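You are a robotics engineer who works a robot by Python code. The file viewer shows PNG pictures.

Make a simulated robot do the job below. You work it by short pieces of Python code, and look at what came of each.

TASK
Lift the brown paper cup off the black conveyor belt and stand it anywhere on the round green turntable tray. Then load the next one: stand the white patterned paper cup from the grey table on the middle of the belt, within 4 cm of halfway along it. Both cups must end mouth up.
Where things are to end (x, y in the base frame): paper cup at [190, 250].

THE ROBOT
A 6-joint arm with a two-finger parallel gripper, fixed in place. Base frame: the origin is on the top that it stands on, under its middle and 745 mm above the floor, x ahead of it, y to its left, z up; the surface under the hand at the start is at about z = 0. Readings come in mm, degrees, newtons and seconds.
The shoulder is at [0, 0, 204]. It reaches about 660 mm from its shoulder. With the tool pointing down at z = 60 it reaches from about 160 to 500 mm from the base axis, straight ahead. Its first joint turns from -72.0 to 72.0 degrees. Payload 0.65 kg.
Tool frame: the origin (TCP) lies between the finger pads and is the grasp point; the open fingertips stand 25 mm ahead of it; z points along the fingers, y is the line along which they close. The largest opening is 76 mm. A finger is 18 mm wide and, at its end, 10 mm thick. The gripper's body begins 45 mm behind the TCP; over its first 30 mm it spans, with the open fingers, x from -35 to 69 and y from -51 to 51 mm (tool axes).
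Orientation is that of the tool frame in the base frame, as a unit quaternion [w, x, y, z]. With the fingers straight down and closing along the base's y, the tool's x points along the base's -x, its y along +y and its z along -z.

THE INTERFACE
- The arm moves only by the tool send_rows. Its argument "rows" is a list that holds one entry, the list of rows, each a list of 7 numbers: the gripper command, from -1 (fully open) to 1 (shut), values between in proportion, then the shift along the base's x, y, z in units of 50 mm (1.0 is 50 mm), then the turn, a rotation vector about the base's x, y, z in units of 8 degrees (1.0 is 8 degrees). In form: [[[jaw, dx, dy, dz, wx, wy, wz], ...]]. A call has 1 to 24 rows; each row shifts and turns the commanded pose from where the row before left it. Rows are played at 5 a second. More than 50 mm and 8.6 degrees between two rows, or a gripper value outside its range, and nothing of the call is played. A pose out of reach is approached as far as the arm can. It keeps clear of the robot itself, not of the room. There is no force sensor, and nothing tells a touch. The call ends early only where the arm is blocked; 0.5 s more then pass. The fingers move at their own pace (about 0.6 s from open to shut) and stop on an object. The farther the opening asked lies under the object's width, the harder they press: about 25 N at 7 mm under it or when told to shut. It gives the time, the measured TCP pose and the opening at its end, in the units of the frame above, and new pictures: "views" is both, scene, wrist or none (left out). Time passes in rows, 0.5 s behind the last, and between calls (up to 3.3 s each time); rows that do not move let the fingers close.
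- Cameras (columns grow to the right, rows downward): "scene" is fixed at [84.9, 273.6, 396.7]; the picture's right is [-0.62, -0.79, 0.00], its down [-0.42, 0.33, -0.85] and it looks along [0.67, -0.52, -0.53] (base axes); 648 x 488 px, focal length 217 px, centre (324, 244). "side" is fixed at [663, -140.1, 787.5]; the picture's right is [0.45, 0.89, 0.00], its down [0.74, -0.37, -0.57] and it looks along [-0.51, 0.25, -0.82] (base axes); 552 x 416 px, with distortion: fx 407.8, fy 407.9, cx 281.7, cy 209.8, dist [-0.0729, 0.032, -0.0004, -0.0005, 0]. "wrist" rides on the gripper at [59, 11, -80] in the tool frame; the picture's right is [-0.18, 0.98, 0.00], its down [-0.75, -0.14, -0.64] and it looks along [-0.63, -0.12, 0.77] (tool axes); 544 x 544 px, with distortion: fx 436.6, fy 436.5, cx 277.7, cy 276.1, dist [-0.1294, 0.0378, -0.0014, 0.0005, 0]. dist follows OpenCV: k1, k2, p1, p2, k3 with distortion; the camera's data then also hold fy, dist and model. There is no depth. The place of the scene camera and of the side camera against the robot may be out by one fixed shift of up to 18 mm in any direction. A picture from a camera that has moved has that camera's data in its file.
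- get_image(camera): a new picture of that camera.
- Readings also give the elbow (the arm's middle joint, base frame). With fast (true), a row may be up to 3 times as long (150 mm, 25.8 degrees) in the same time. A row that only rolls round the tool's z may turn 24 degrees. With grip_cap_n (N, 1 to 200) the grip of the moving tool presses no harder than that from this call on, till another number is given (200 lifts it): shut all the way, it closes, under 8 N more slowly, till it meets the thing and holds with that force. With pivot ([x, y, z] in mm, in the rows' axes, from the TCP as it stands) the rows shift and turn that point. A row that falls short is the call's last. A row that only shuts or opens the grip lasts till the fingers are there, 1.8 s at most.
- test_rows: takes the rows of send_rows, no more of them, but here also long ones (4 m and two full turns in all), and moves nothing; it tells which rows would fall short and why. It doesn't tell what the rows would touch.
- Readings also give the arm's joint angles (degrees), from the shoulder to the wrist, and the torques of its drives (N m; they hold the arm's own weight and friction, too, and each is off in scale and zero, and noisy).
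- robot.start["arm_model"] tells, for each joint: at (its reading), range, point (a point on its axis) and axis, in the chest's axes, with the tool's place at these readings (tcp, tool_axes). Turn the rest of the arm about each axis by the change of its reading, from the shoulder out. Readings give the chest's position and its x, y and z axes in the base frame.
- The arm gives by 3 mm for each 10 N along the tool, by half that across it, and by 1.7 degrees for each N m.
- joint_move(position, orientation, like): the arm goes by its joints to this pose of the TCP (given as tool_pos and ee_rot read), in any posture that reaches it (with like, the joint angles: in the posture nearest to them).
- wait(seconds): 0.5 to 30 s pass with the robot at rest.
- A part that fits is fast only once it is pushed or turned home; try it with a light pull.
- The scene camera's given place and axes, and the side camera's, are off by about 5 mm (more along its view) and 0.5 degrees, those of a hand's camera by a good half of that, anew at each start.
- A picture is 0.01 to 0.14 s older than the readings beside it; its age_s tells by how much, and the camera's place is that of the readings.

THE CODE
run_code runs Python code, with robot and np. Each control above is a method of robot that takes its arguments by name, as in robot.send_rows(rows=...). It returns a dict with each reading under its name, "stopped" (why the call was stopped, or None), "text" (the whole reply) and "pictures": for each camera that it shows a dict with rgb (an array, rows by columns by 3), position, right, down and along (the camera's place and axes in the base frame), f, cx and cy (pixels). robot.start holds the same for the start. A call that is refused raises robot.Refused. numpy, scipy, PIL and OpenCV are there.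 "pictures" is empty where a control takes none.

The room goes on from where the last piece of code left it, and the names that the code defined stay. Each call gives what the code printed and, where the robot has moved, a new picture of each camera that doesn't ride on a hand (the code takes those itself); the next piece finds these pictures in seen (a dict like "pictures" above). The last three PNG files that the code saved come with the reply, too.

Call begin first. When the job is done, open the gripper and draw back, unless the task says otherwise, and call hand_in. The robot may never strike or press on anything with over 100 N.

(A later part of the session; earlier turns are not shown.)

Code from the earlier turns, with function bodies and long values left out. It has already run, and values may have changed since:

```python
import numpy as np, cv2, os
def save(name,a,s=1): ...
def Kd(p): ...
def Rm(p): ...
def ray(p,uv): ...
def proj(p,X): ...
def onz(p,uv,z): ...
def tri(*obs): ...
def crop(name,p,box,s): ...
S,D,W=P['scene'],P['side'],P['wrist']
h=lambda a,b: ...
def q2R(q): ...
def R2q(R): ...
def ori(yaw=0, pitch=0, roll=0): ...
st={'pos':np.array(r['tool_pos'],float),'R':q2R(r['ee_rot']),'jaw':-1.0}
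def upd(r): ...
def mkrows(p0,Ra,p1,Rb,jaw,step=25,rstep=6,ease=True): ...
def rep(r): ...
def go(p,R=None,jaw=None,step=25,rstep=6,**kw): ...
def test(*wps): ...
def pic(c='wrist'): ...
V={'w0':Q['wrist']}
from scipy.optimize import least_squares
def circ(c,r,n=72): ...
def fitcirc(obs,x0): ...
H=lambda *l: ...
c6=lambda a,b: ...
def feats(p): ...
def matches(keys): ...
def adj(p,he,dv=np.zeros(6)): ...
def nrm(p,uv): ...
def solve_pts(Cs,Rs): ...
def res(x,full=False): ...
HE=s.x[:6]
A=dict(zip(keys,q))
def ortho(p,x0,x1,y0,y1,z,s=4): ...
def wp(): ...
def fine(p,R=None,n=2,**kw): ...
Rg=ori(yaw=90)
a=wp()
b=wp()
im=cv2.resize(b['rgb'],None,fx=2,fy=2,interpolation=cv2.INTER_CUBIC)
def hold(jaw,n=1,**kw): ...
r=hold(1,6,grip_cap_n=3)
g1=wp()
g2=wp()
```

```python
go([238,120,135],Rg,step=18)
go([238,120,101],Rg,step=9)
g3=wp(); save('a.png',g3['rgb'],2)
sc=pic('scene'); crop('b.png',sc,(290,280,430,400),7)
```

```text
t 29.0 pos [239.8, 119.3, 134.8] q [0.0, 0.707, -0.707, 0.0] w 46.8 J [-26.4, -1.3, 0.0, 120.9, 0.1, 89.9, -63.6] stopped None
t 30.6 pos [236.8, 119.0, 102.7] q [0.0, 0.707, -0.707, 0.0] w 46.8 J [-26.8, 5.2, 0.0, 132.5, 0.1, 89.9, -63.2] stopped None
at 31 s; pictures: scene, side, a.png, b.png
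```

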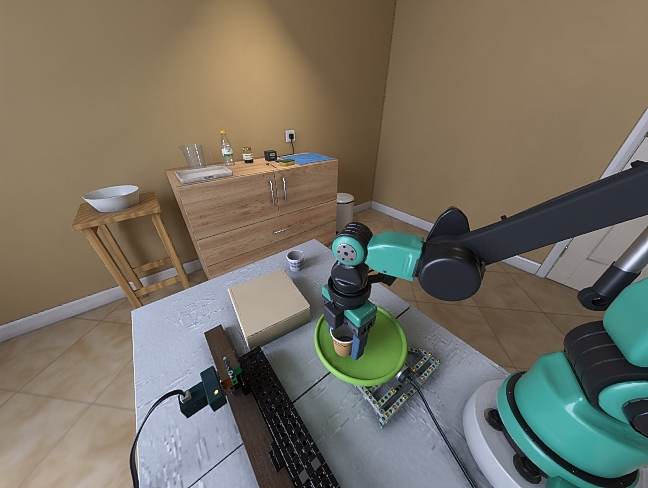

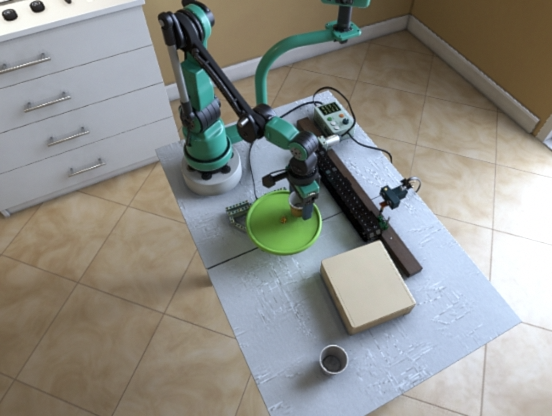

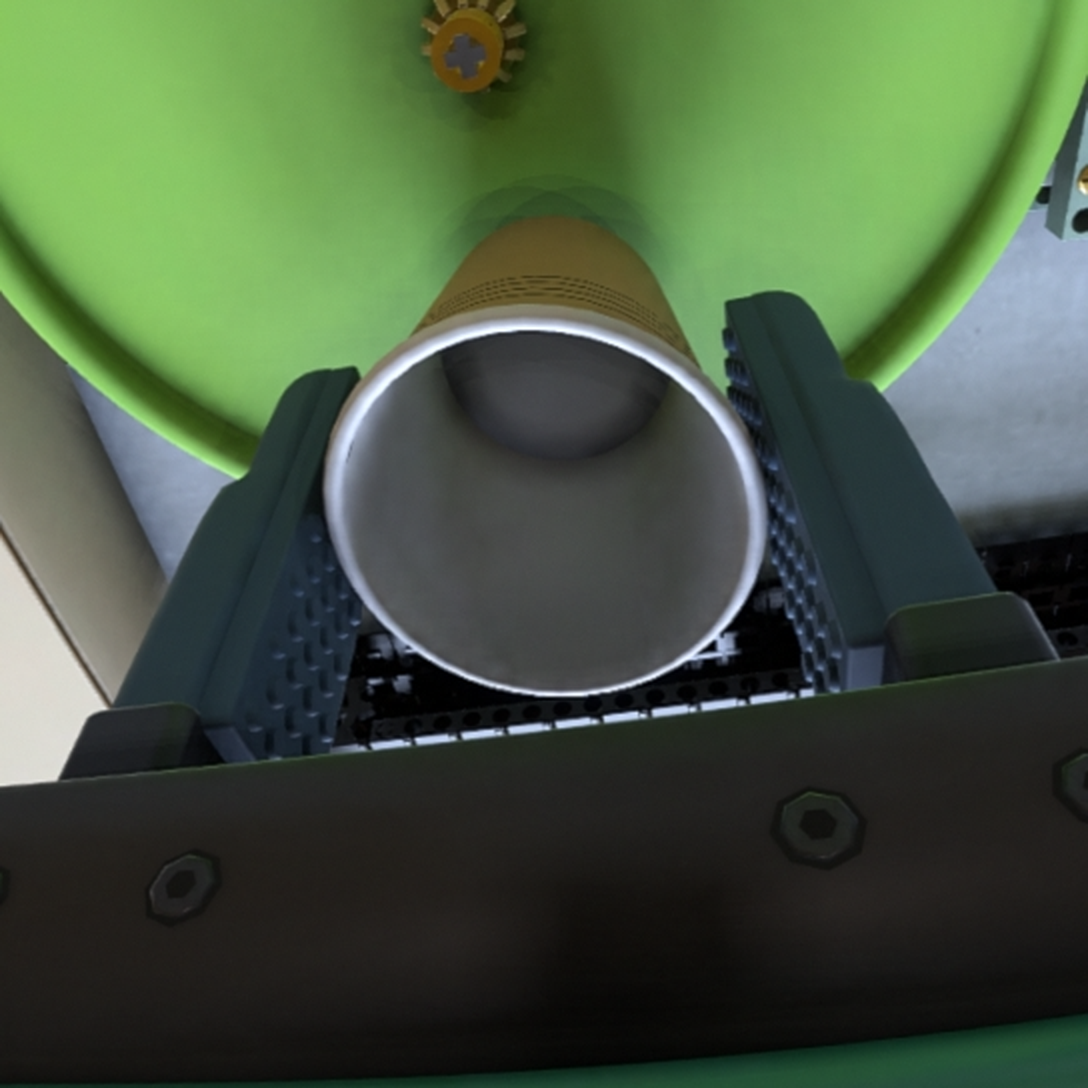

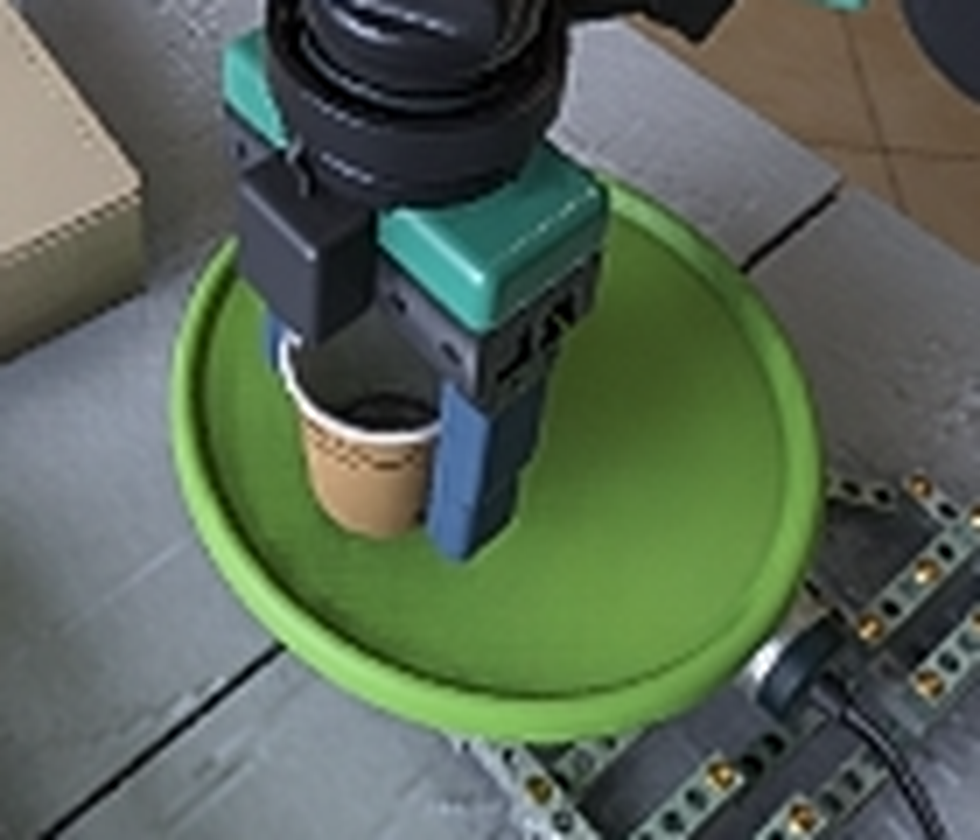

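```python
def rel(d,n=2,**kw):
    r=robot.send_rows(rows=[[[float(st['jaw'])]+[float(k)/50/n for k in d]+[0,0,0]]*n],**kw); upd(r); rep(r); return r
def shift(a,b,box):
    x0,y0,x1,y1=box
    f=lambda p:cv2.GaussianBlur(cv2.cvtColor(p['rgb'],cv2.COLOR_RGB2GRAY),(0,0),1)[y0:y1,x0:x1].astype(np.float32)
    Wm=np.eye(2,3,dtype=np.float32)
    cc,Wm=cv2.findTransformECC(f(a),f(b),Wm,cv2.MOTION_TRANSLATION); return Wm[:,2].round(2)
bx=(225,130,325,175)
print(shift(g1,g3,bx), g3['position'][2]-g1['position'][2])
L=[]
for dz in (-4,-2,-1.5,-1.5):
    rel([0,0,dz]); g=wp(); L.append(g); sh=shift(g3,g,bx); print('shift',sh,'cam dz',g['position'][2]-g1['position'][2])
    if np.linalg.norm(sh)>1.0: break
save('a.png',np.hstack([g['rgb'][0:260,180:380] for g in L]),2)
```

```text
[0.03 0.43] 16.902373448519967
t 31.4 pos [237.4, 119.6, 97.6] q [0.0, 0.707, -0.707, 0.0] w 46.8 J [-26.8, 6.2, 0.0, 134.1, 0.1, 89.9, -63.2] stopped None
shift [-0.01  0.03] cam dz 11.010779046660872
t 31.9 pos [236.5, 119.2, 96.4] q [0.0, 0.707, -0.707, 0.0] w 46.8 J [-26.8, 6.7, 0.0, 134.7, 0.1, 89.9, -63.2] stopped None
shift [0.01 0.  ] cam dz 10.203388929435562
t 32.4 pos [237.2, 121.0, 93.8] q [0.0, 0.707, -0.707, 0.0] w 46.8 J [-26.8, 7.2, 0.0, 135.3, 0.1, 89.9, -63.2] stopped None
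shift [0.06 0.08] cam dz 9.502707226540338
t 33.1 pos [237.3, 120.3, 93.6] q [0.0, 0.707, -0.707, 0.0] w 46.8 J [-26.8, 7.5, 0.0, 135.9, 0.1, 89.9, -63.2] stopped None
shift [0.47 0.62] cam dz 5.905806745855898
at 33 s; pictures: scene, side, a.png
```

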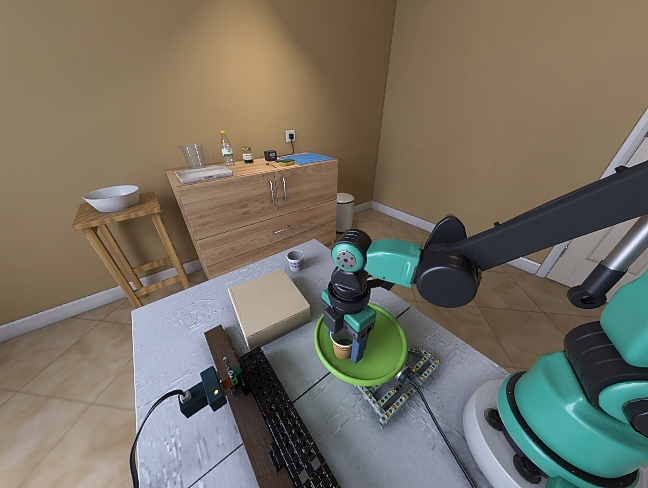

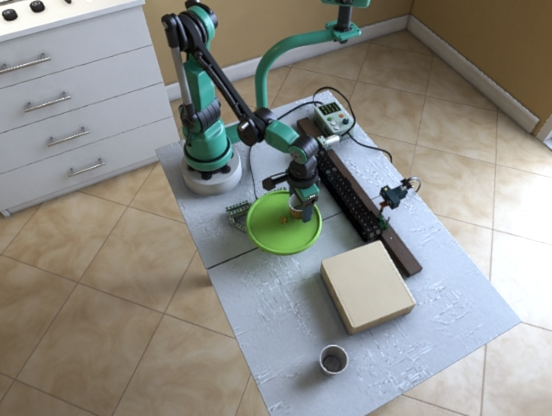

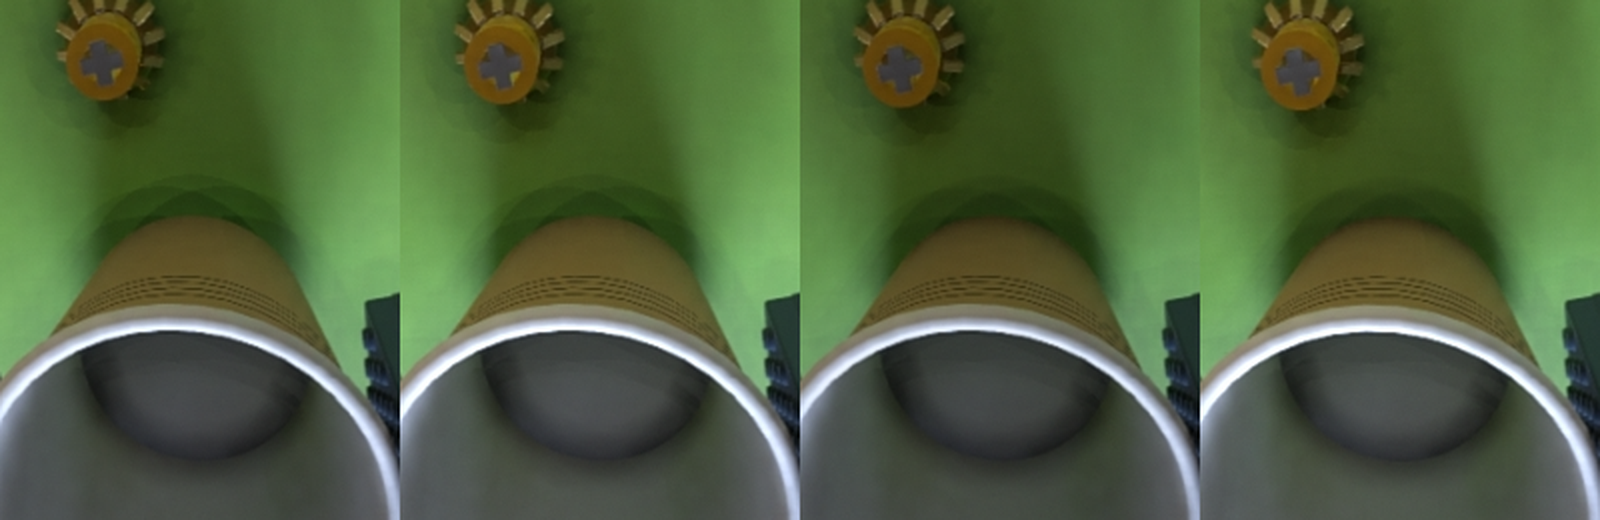

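```python
r=robot.send_rows(rows=[[[j,0,0,0,0,0,0] for j in (-0.25,-0.35,-0.45,-0.6,-0.8,-0.85,-0.85)]]); upd(r); rep(r); st['jaw']=-0.85
g=wp(); save('a.png',g['rgb'],2)
go(st['pos']+[0,0,75],Rg,step=15)
g=wp(); V['t1']=g; save('b.png',g['rgb'],2)
```

```text
t 35.7 pos [237.4, 120.3, 92.5] q [0.0, -0.707, 0.708, 0.0] w 73.7 J [-26.8, 7.8, 0.0, 136.1, 0.1, 89.9, -63.1] stopped None
t 37.6 pos [236.9, 120.2, 167.5] q [0.0, -0.707, 0.708, 0.0] w 70.6 J [-26.9, -6.3, 0.0, 110.4, 0.1, 89.9, -63.0] stopped None
at 38 s; pictures: scene, side, a.png, b.png
```

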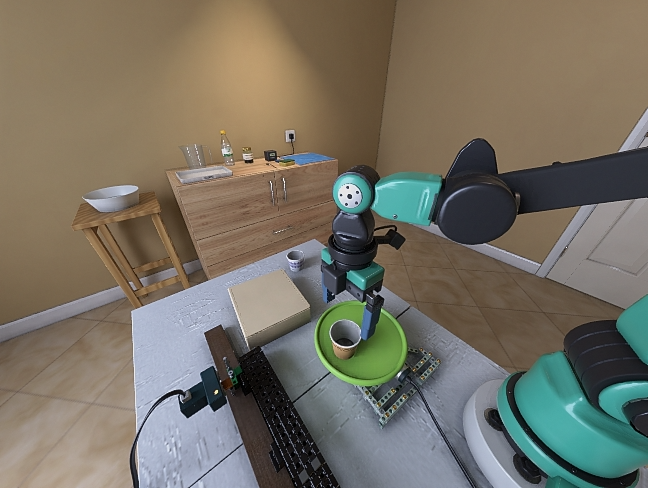

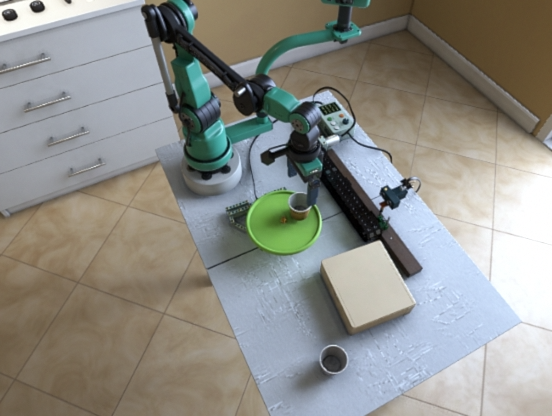

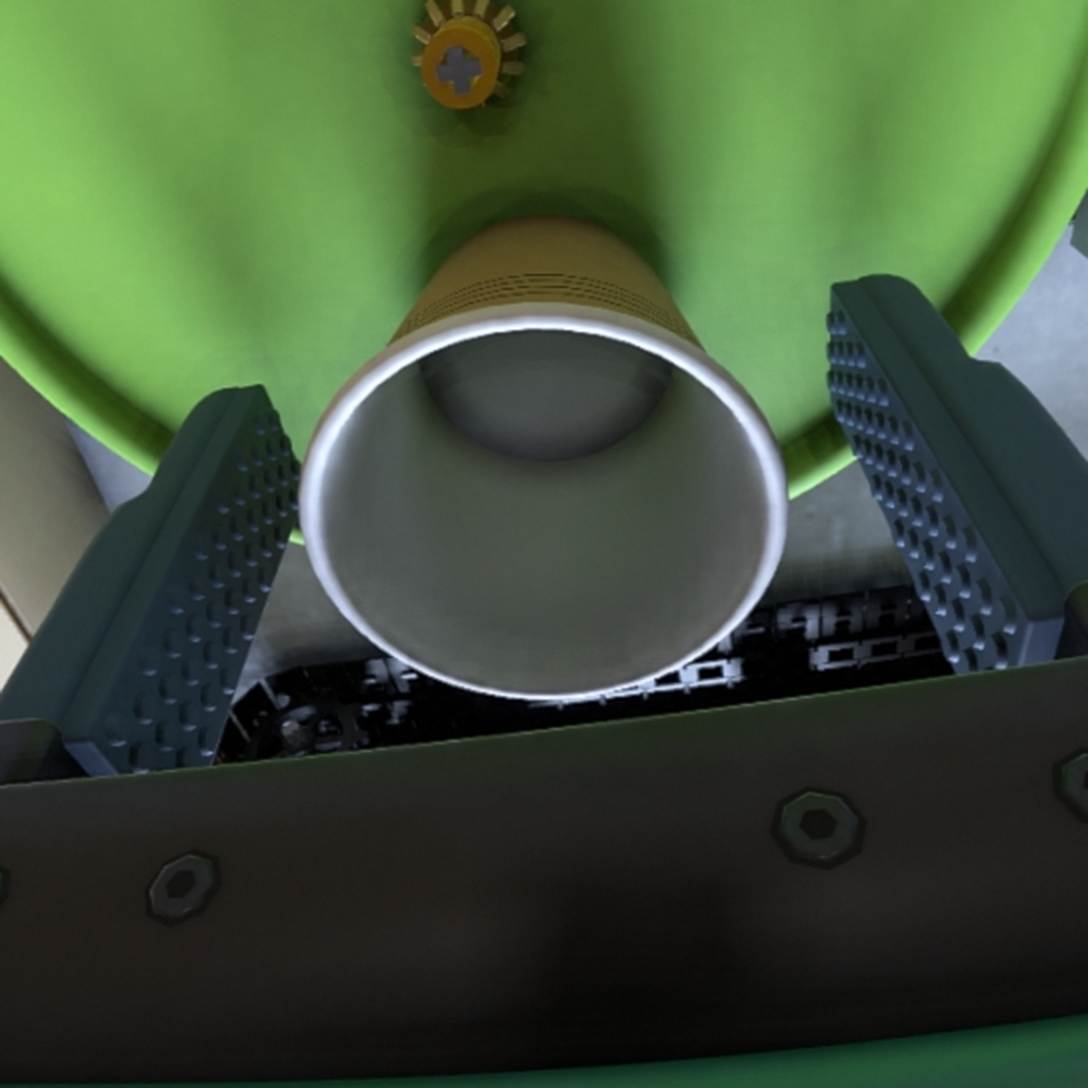

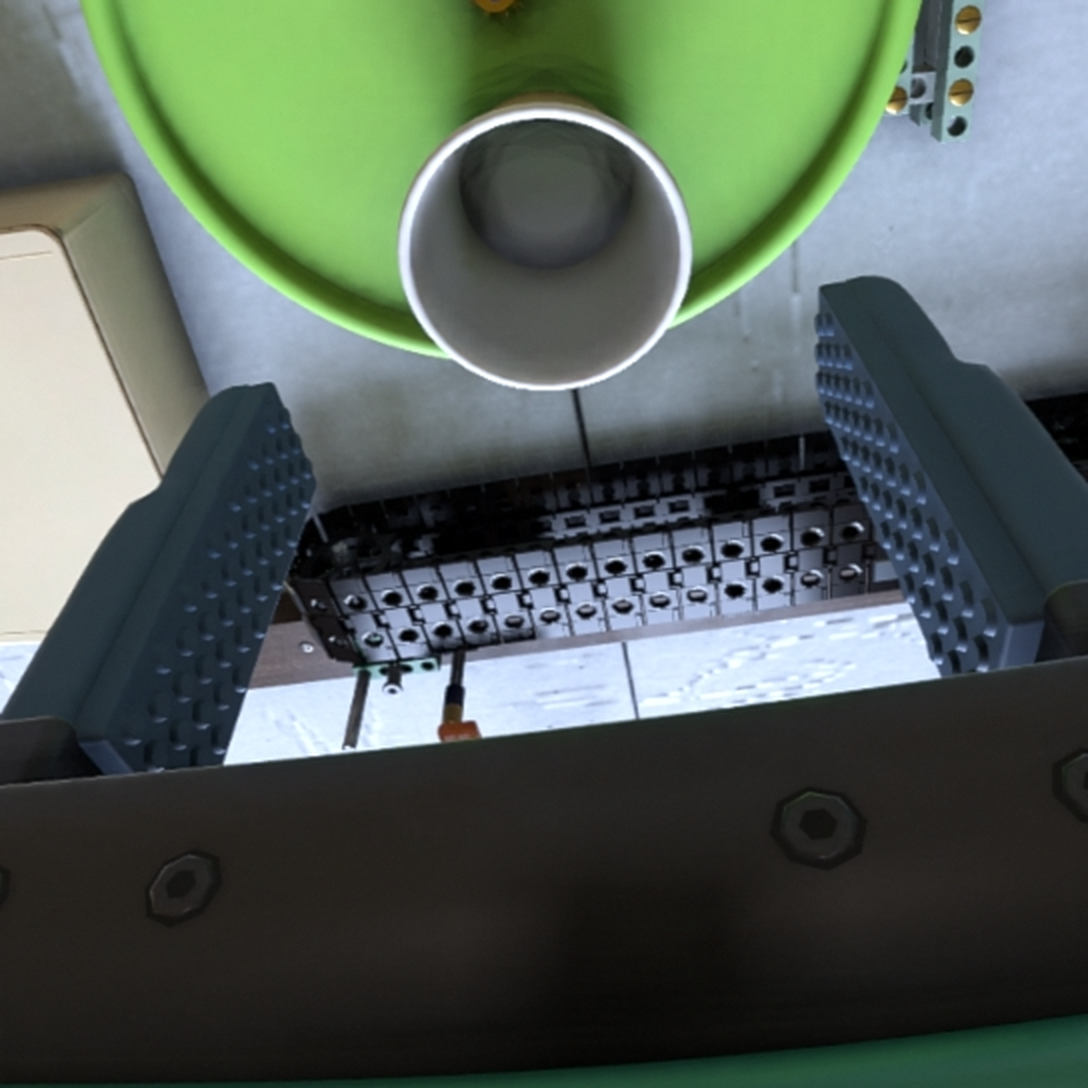

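```python
go([165,165,180],ori(yaw=100),jaw=-1)
V['b1']=wp(); save('a.png',V['b1']['rgb'],2)
save('b.png',np.clip(ortho(V['b1'],10,350,210,290,45.3,4).astype(float)*1.6,0,255).astype(np.uint8))
for pt in (12,16,20,25,30):
    print(pt)
    test(([400,30,180],ori(yaw=3,pitch=pt)),([534,31,110],ori(yaw=3,pitch=pt)),([534,31,36],ori(yaw=3,pitch=pt)),([534,31,110],ori(yaw=3,pitch=pt)),([350,150,180],ori(yaw=25,pitch=pt)),([190,247,170],ori(yaw=52,pitch=pt)),([190,247,82],ori(yaw=52,pitch=pt)))
```

```text
t 39.2 pos [165.0, 163.8, 180.0] q [-0.002, 0.766, -0.643, 0.001] w 75.6 J [-44.9, -17.9, 0.0, 104.1, 0.0, 89.8, -55.0] stopped None
12
would fall short: row 2, 3, 4 (row 2: the arm is stretched; short by 9.0 mm and 0.0 degrees; another posture of the arm reaches the last pose)
16
every row is in reach
20
every row is in reach
25
every row is in reach
30
every row is in reach
at 39 s; pictures: scene, side, a.png, b.png
```

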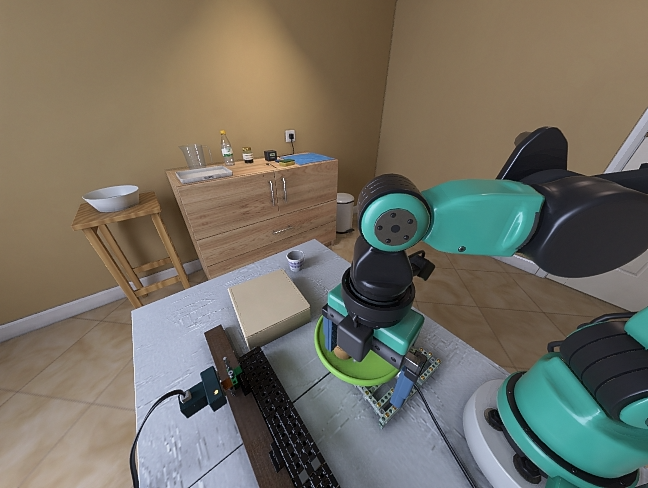

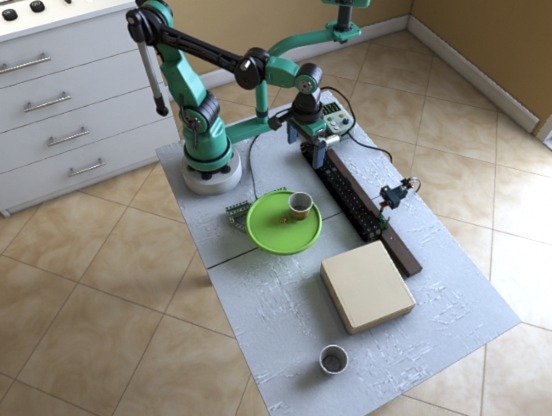

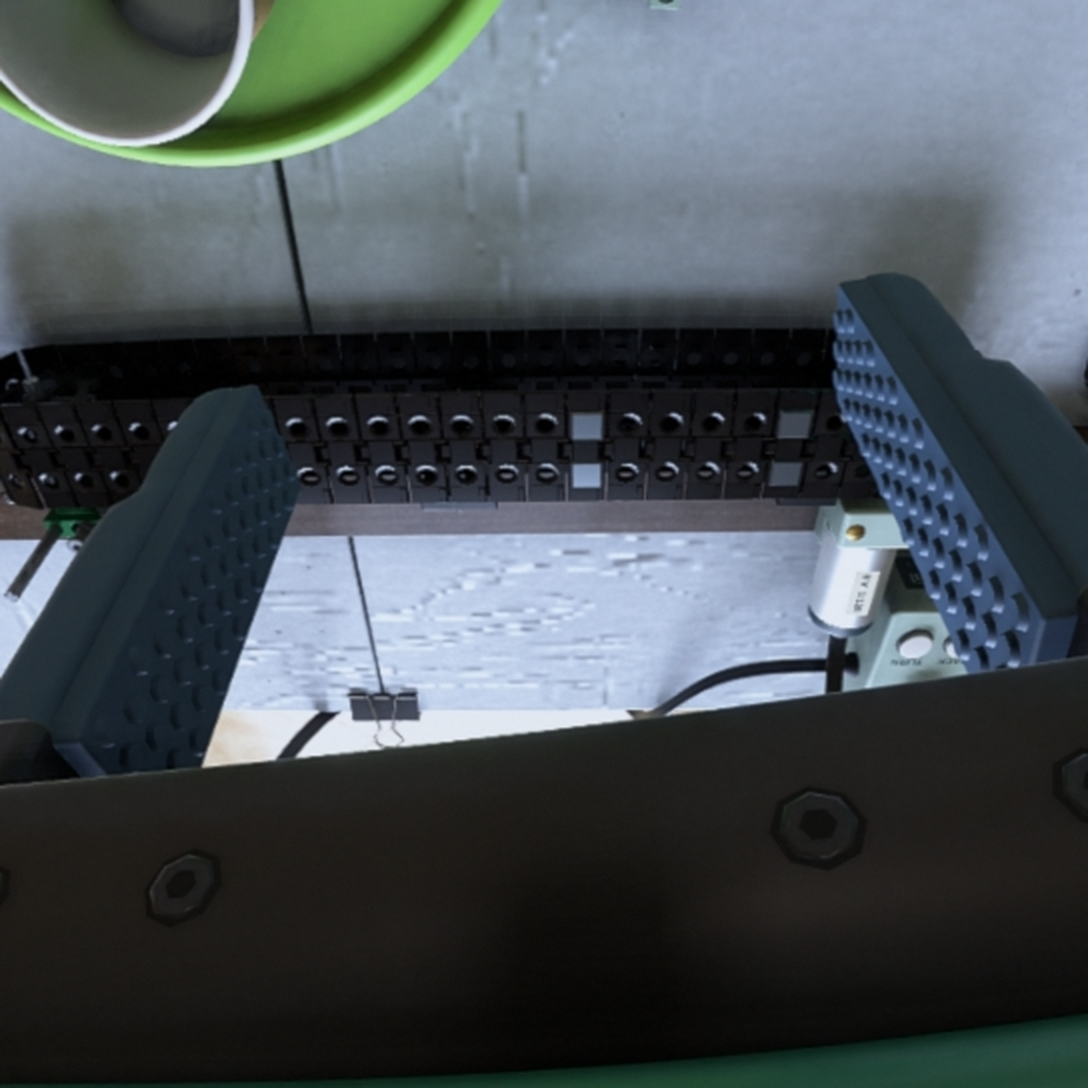

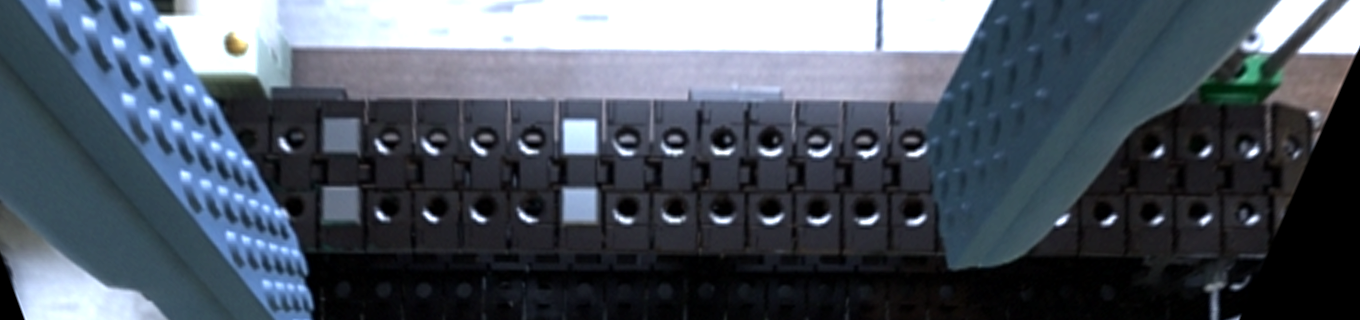

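```python
sd=pic('side')
print('belt near end (side)',onz(D,(220+405/5,70+385/5),35),onz(D,(220+480/5,70+350/5),35),'far',onz(D,(220+738/5,70+850/5),35))
go([230,130,210],ori(yaw=60))
go([400,30,190],ori(yaw=3,pitch=10))
V['c0']=wp(); save('a.png',V['c0']['rgb'],2)
go([500,-10,140],ori(yaw=3,pitch=22))
V['c1']=wp(); save('b.png',V['c1']['rgb'],2)
go([505,30,105],ori(yaw=3,pitch=22),step=15)
V['c2']=wp(); save('c.png',V['c2']['rgb'],2)
```

```text
belt near end (side) [ 52.5728089  218.71365705  35.        ] [ 48.19737849 264.28446302  35.        ] far [353.58563025 219.5312094   35.        ]
t 41.5 pos [229.3, 130.4, 210.5] q [-0.004, -0.501, 0.865, 0.001] w 75.6 J [-29.6, -9.4, 0.0, 97.2, 0.1, 90.4, -30.4] stopped None
t 44.3 pos [401.1, 30.9, 189.0] q [0.09, -0.026, 0.996, 0.001] w 75.6 J [-4.7, 22.4, 0.0, 100.5, -0.5, 79.7, 1.8] stopped None
t 46.2 pos [499.4, -11.0, 139.7] q [0.19, -0.024, 0.981, 0.004] w 75.6 J [1.8, 46.0, 0.0, 104.0, 1.9, 68.2, -5.0] stopped None
t 47.9 pos [505.1, 32.5, 104.7] q [0.19, -0.024, 0.981, 0.004] w 75.6 J [-3.7, 51.7, 0.0, 110.0, -0.3, 68.1, 0.8] stopped None
at 48 s; pictures: scene, side, a.png, b.png, c.png
```

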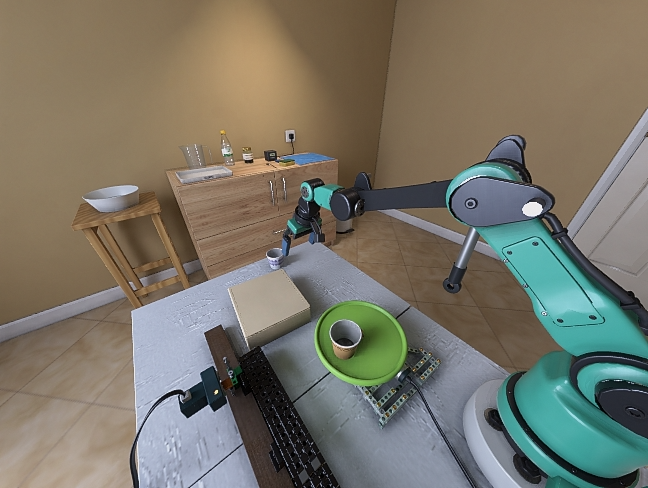

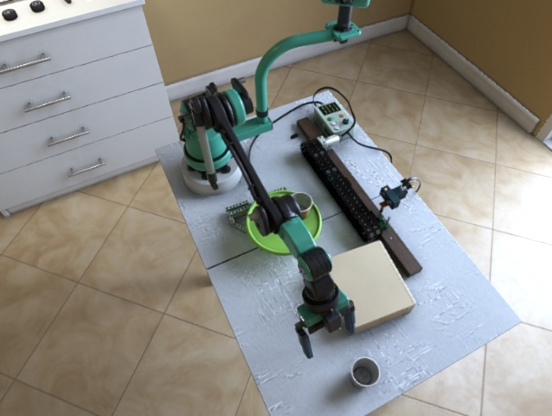

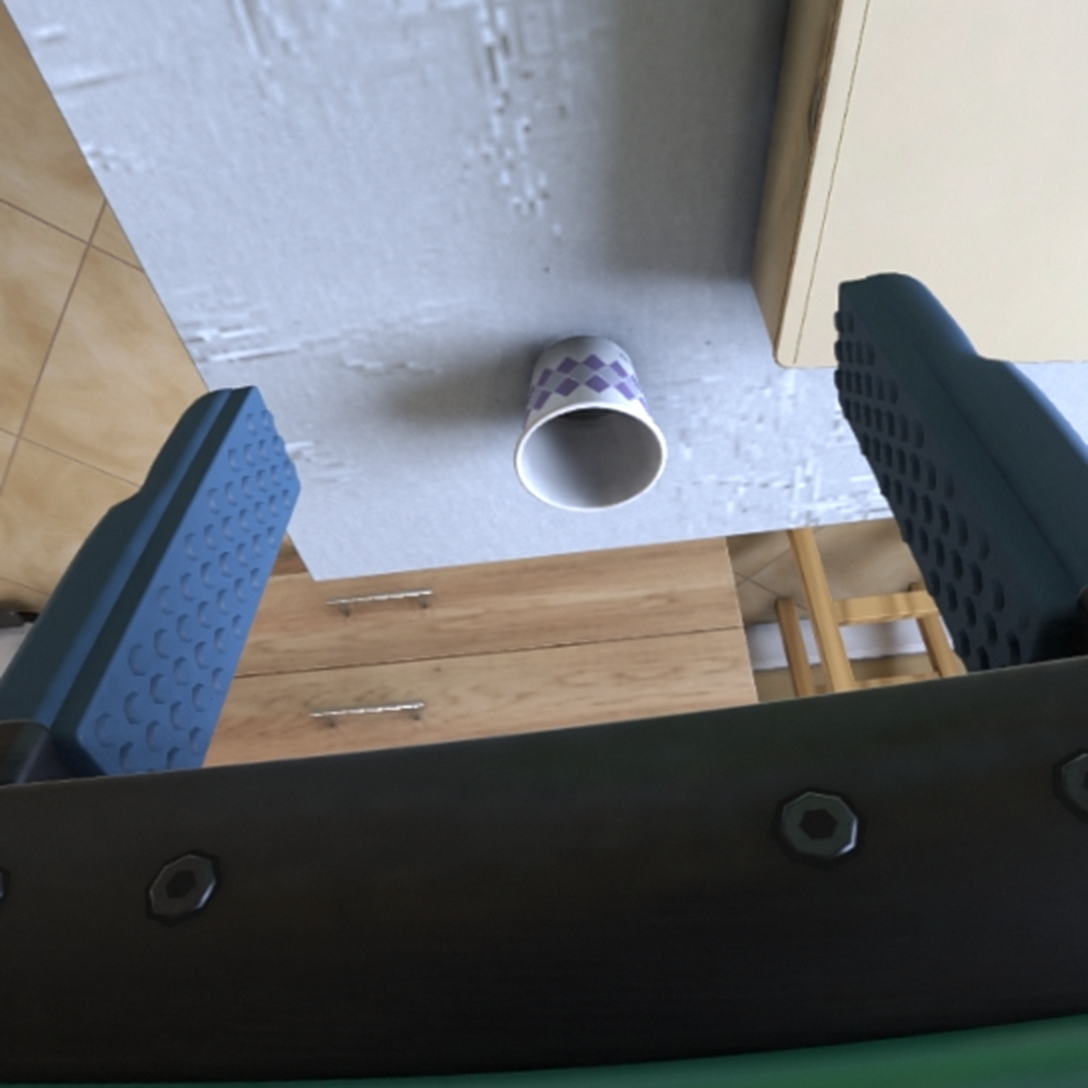

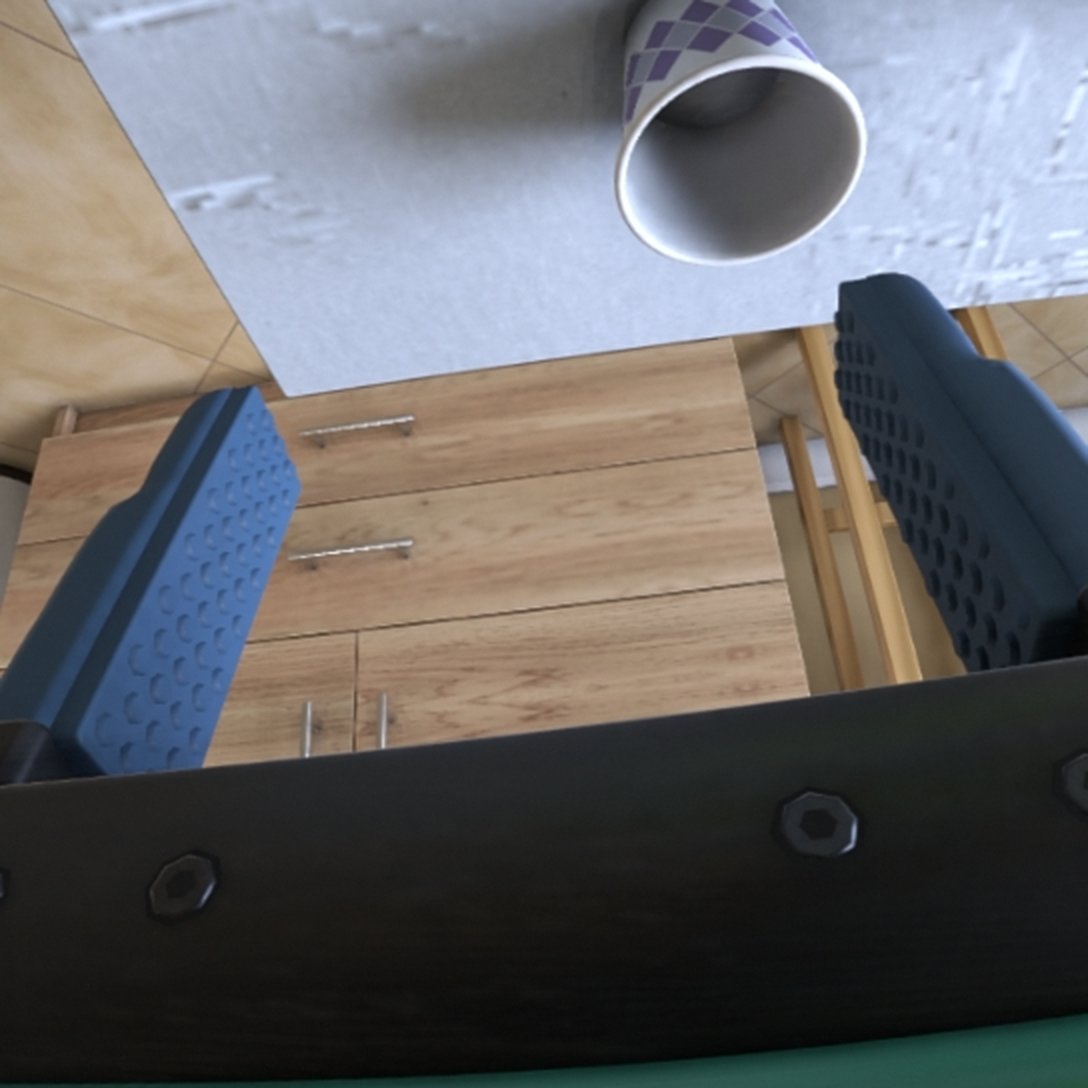

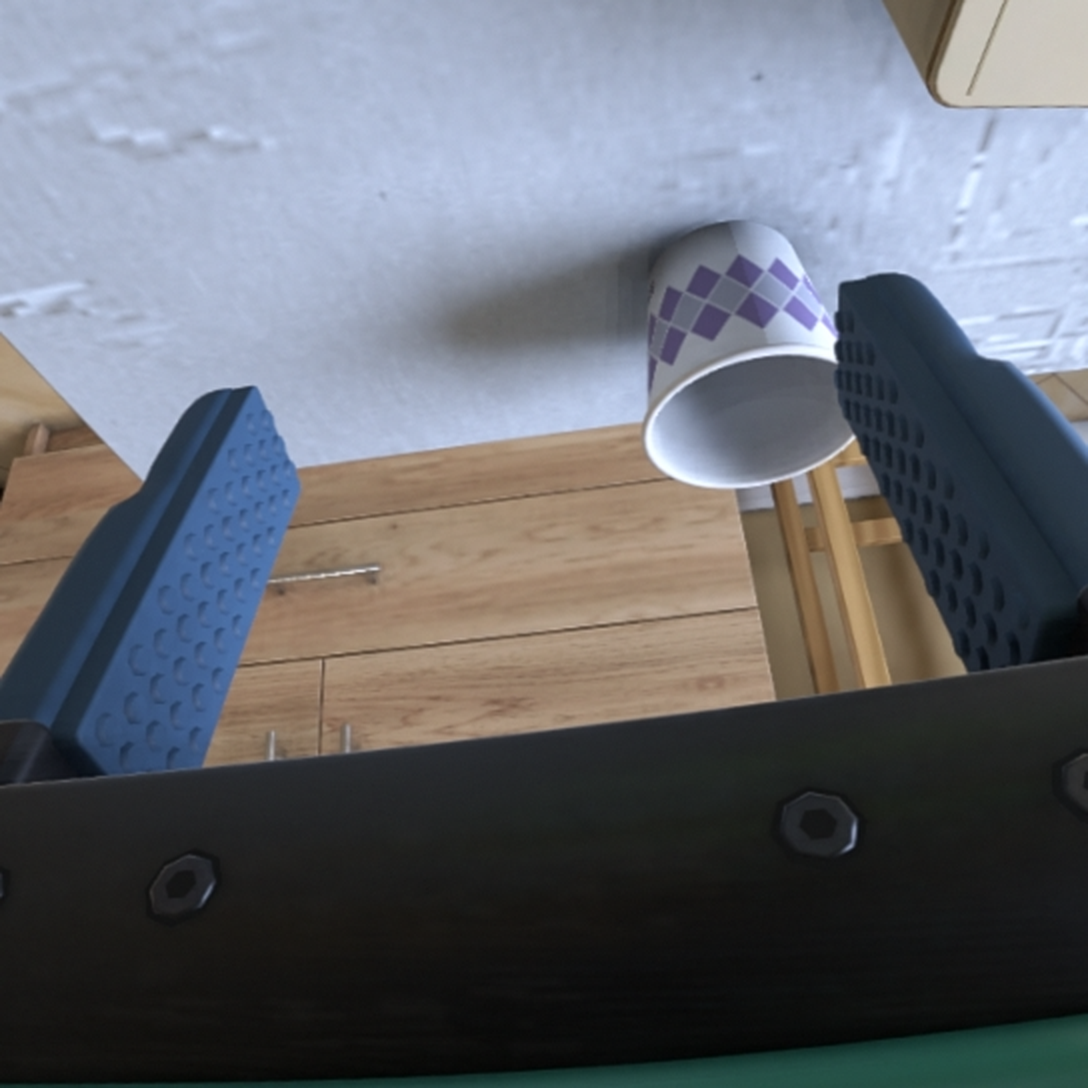

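```python
s0=pic('side')
r=robot.wait(seconds=3); upd(r); rep(r)
V['c3']=wp(); s1=pic('side'); sc1=pic('scene')
print('wrist shift',shift(V['c2'],V['c3'],(320,110,410,245)),'side shift',shift(s0,s1,(340,350,390,395)))
print('old',fitcirc([(A['w0'],H((471,626),(559,624),(515,656),(515,594))),(A['w1'],H((347,712),(456,714),(400,678))),(V['c0'],H((514,462),(667,452),(590,403),(588,511))),(V['c1'],H((615,185),(867,135),(755,56),(715,266)))],[533,31,45,25]))
for z in (42,45,48):
    print('new',z,[onz(V['c3'],h(*u),z).round(1) for u in ((643,435),(785,345),(730,489))])
print('tri',tri((s1,(365,371.5)),(sc1,(275,252.5))),'old tri',tri((S,h(591,510)),(D,h(668,717))))
print('box corner',tri((V['c0'],h(778,363)),(V['c3'],h(936,100))))
save('a.png',V['c3']['rgb'],2)
crop('b.png',s1,(270,230,450,416),5)
crop('c.png',sc1,(220,180,360,300),7)
```

```text
t 50.9 pos [505.0, 32.4, 104.8] q [0.19, -0.024, 0.981, 0.004] w 75.6 J [-3.7, 51.6, 0.0, 110.0, -0.3, 68.1, 0.8] stopped None
wrist shift [14.26 10.71] side shift [7.03 2.64]
old (array([535. ,  31. ,  44.4,  25.7]), array([ 0.2,  0. , -0.3,  0.3, -0.5,  0.7,  0.7,  0.6, -0.3, -2.5,  1.2,
        0.1,  0.1,  0.7, -1. ]))
new 42 [array([583.5,  47.9,  42. ]), array([559. ,  77.4,  42. ]), array([611.7,  69. ,  42. ])]
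new 45 [array([579.3,  47.7,  45. ]), array([555.4,  76.4,  45. ]), array([606.7,  68.2,  45. ])]
new 48 [array([575. ,  47.4,  48. ]), array([551.8,  75.4,  48. ]), array([601.8,  67.4,  48. ])]
tri (array([580.5,  65.5,  41. ]), [0.1, 0.1]) old tri (array([534.9,  26.7,  41.5]), [1.2, 1.2])
box corner (array([498.4,  90.3,  52.2]), [0.3, 0.3])
at 51 s; pictures: scene, side, a.png, b.png, c.png
```

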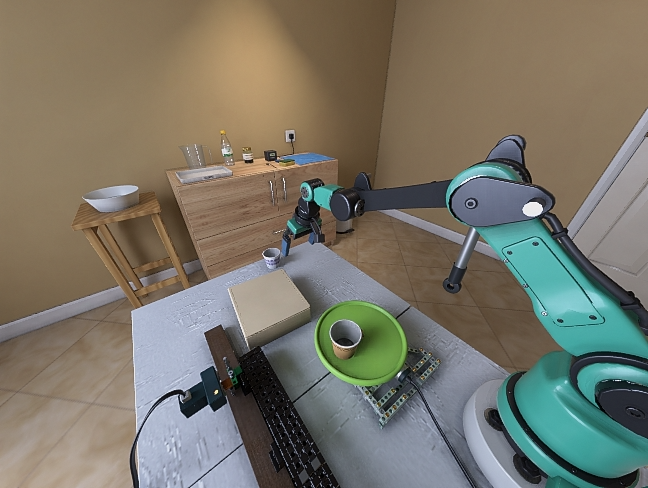

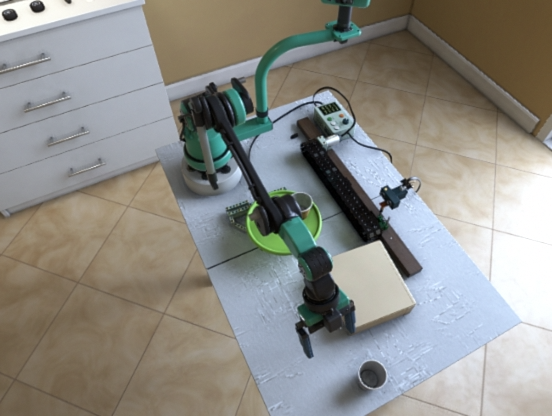

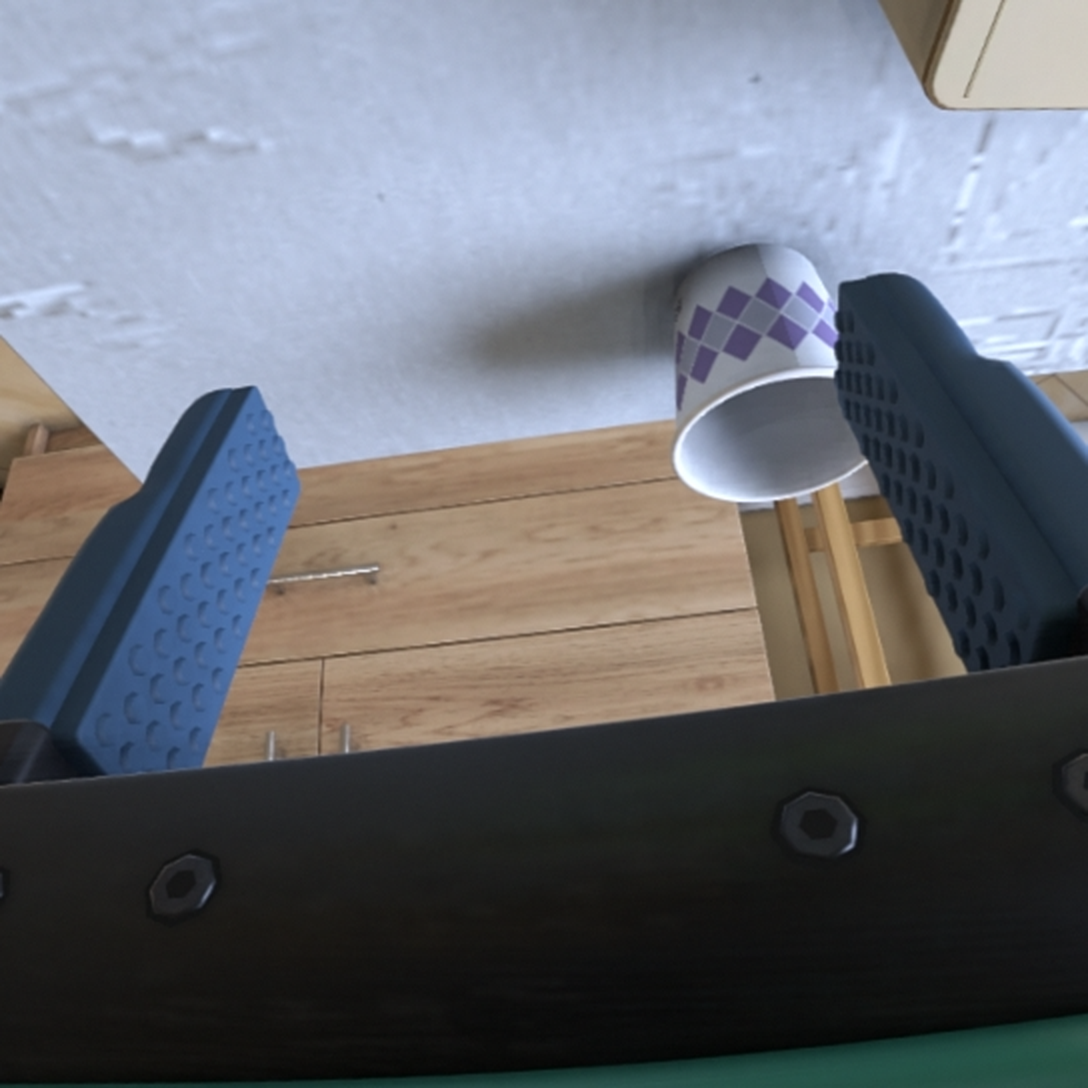

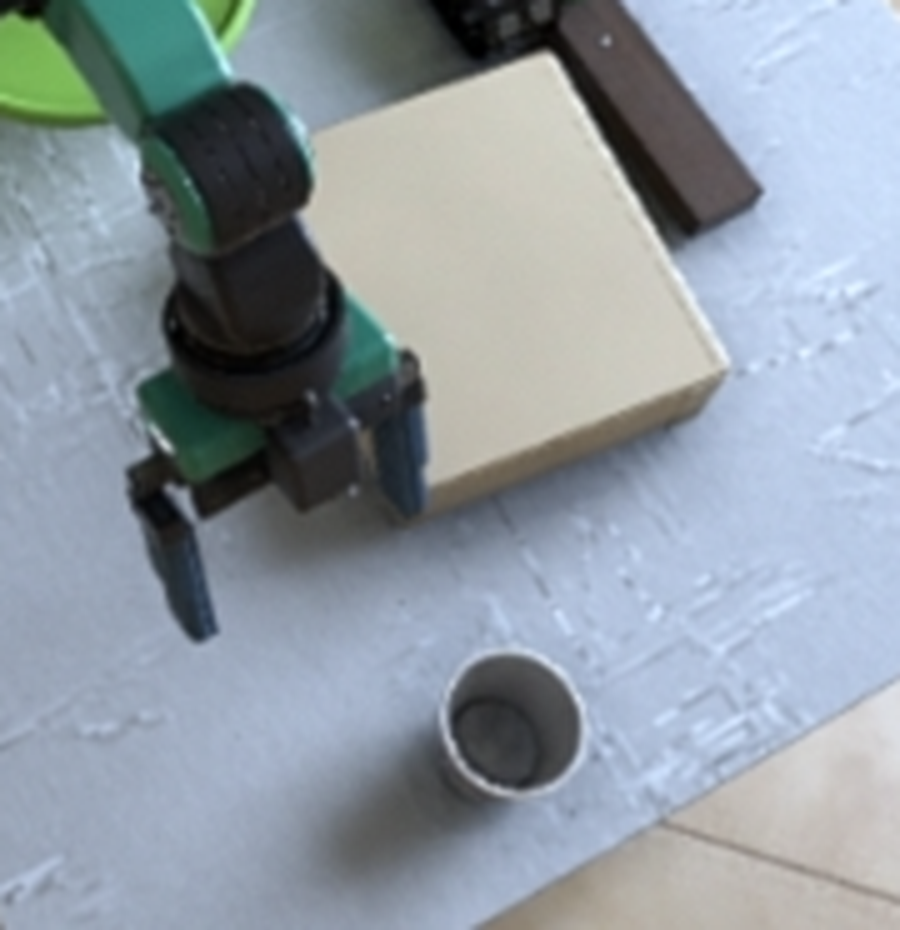

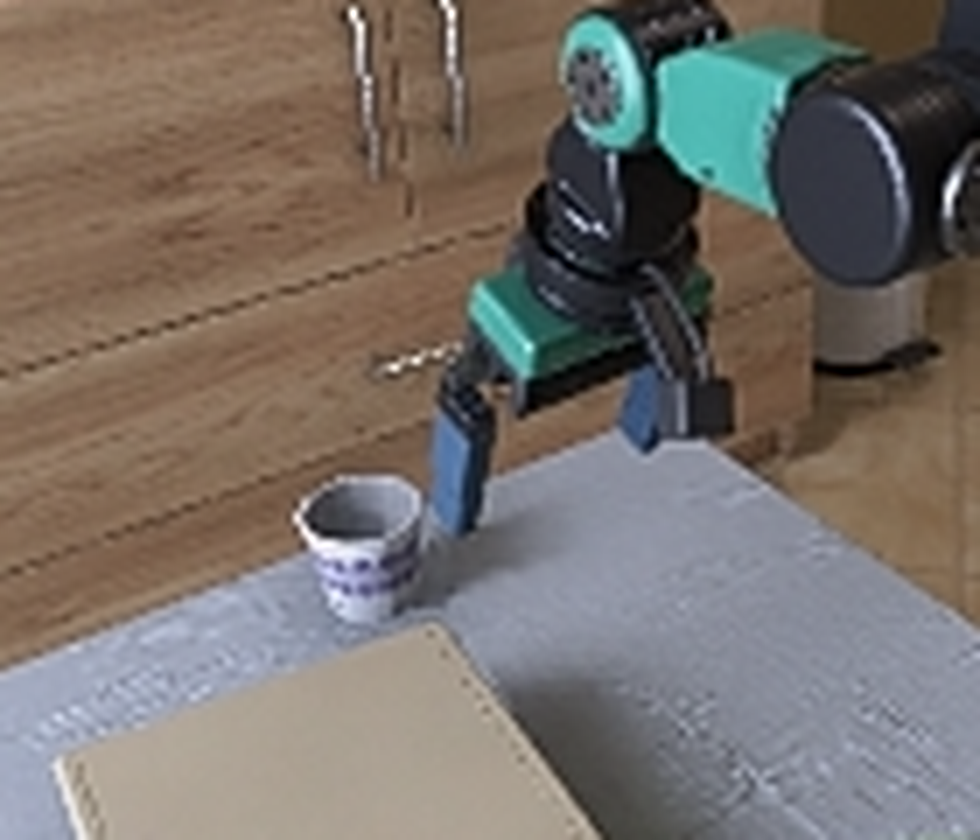

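```python
r=robot.wait(seconds=1); upd(r)
V['c4']=wp(); s2=pic('side')
print('wrist shift',shift(V['c3'],V['c4'],(330,115,410,252)),'side shift',shift(s1,s2,(350,352,395,397)))
print('tri',tri((s1,(270+513/5-.4,230+725/5-.4)),(sc1,(220+361/7-.43,180+513/7-.43))))
obsn=H((672,460),(805,368),(755,502),(865,464),(720,394))
def fixz(p,uvs,z,r=25.7):
    Y=np.array([onz(p,u,z) for u in uvs]); s=least_squares(lambda c:np.hypot(Y[:,0]-c[0],Y[:,1]-c[1])-r,Y[:,:2].mean(0)); return s.x.round(1),s.fun.round(1)
print(fixz(V['c4'],obsn,44.4), fixz(V['c4'],obsn,46))
for pt in (30,35,40,45,50,55):
    print(pt)
    test(([520,70,120],ori(yaw=8,pitch=pt)),([570,80,90],ori(yaw=8,pitch=pt)),([590,83,38],ori(yaw=8,pitch=pt)),([585,82,100],ori(yaw=8,pitch=pt)),([400,150,190],ori(yaw=22,pitch=pt)),([192,247,170],ori(yaw=52,pitch=pt)),([192,247,82],ori(yaw=52,pitch=pt)))
```

```text
wrist shift [-0.01  0.01] side shift [-0.01  0.  ]
tri (array([590.1,  74.1,  38.3]), [0.7, 0.7])
(array([590. ,  79.7]), array([-0.1,  0.3,  0.4,  0.2,  0.2])) (array([587.6,  79.2]), array([-0.3, -0.1,  0. , -0.3, -0.1]))
30
would fall short: row 3, 4 (row 3: joint 2 at its end (1 is at the shoulder); short by 35.0 mm and 0.0 degrees; another posture of the arm reaches the last pose)
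35
would fall short: row 3 (row 3: joint 2 at its end (1 is at the shoulder); short by 11.0 mm and 0.0 degrees; another posture of the arm reaches the last pose)
40
every row is in reach
45
every row is in reach
50
would fall short: row 7 (row 7: joint 3 at its end (1 is at the shoulder); short by 15.0 mm and 0.0 degrees; no clear posture reaches the last pose from here; it does with the tool turned by [-13.0, 1.0, -8.0] degrees about the base axes)
55
would fall short: row 7 (row 7: joint 3 at its end (1 is at the shoulder); short by 28.0 mm and 0.0 degrees; no clear posture reaches the last pose from here; it does with the tool turned by [-12.0, 9.0, 0.0] degrees about the base axes)
at 52 s; pictures: scene, side
```

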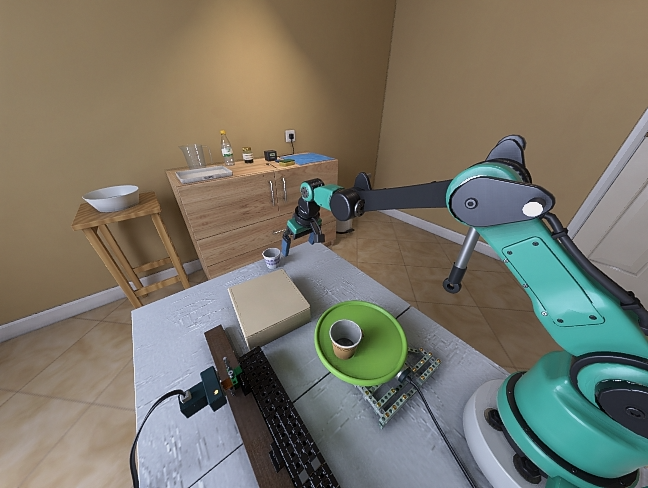

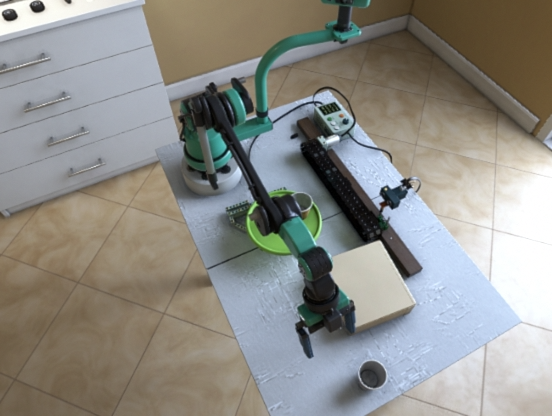

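```python
Rw=ori(yaw=25,pitch=44)
test(([530,50,125],Rw),([590,80,105],Rw),([592,81,38],Rw),([590,80,110],Rw),([400,150,190],ori(yaw=35,pitch=44)),([192,247,170],ori(yaw=62,pitch=44)),([192,247,83],ori(yaw=62,pitch=44)))
go([530,45,125],Rw,step=15,rstep=5)
V['d0']=wp(); save('a.png',V['d0']['rgb'],2)
go([565,68,95],Rw,step=12)
V['d1']=wp(); save('b.png',V['d1']['rgb'],2)
```

```text
every row is in reach
t 54.0 pos [530.6, 44.5, 124.9] q [0.366, -0.202, 0.905, 0.081] w 75.6 J [0.6, 48.1, 0.0, 117.6, 22.9, 51.3, -34.0] stopped None
t 55.8 pos [565.0, 67.8, 94.7] q [0.365, -0.203, 0.905, 0.082] w 75.6 J [-2.3, 62.8, 0.0, 113.7, 20.7, 50.2, -30.5] stopped None
at 56 s; pictures: scene, side, a.png, b.png
```

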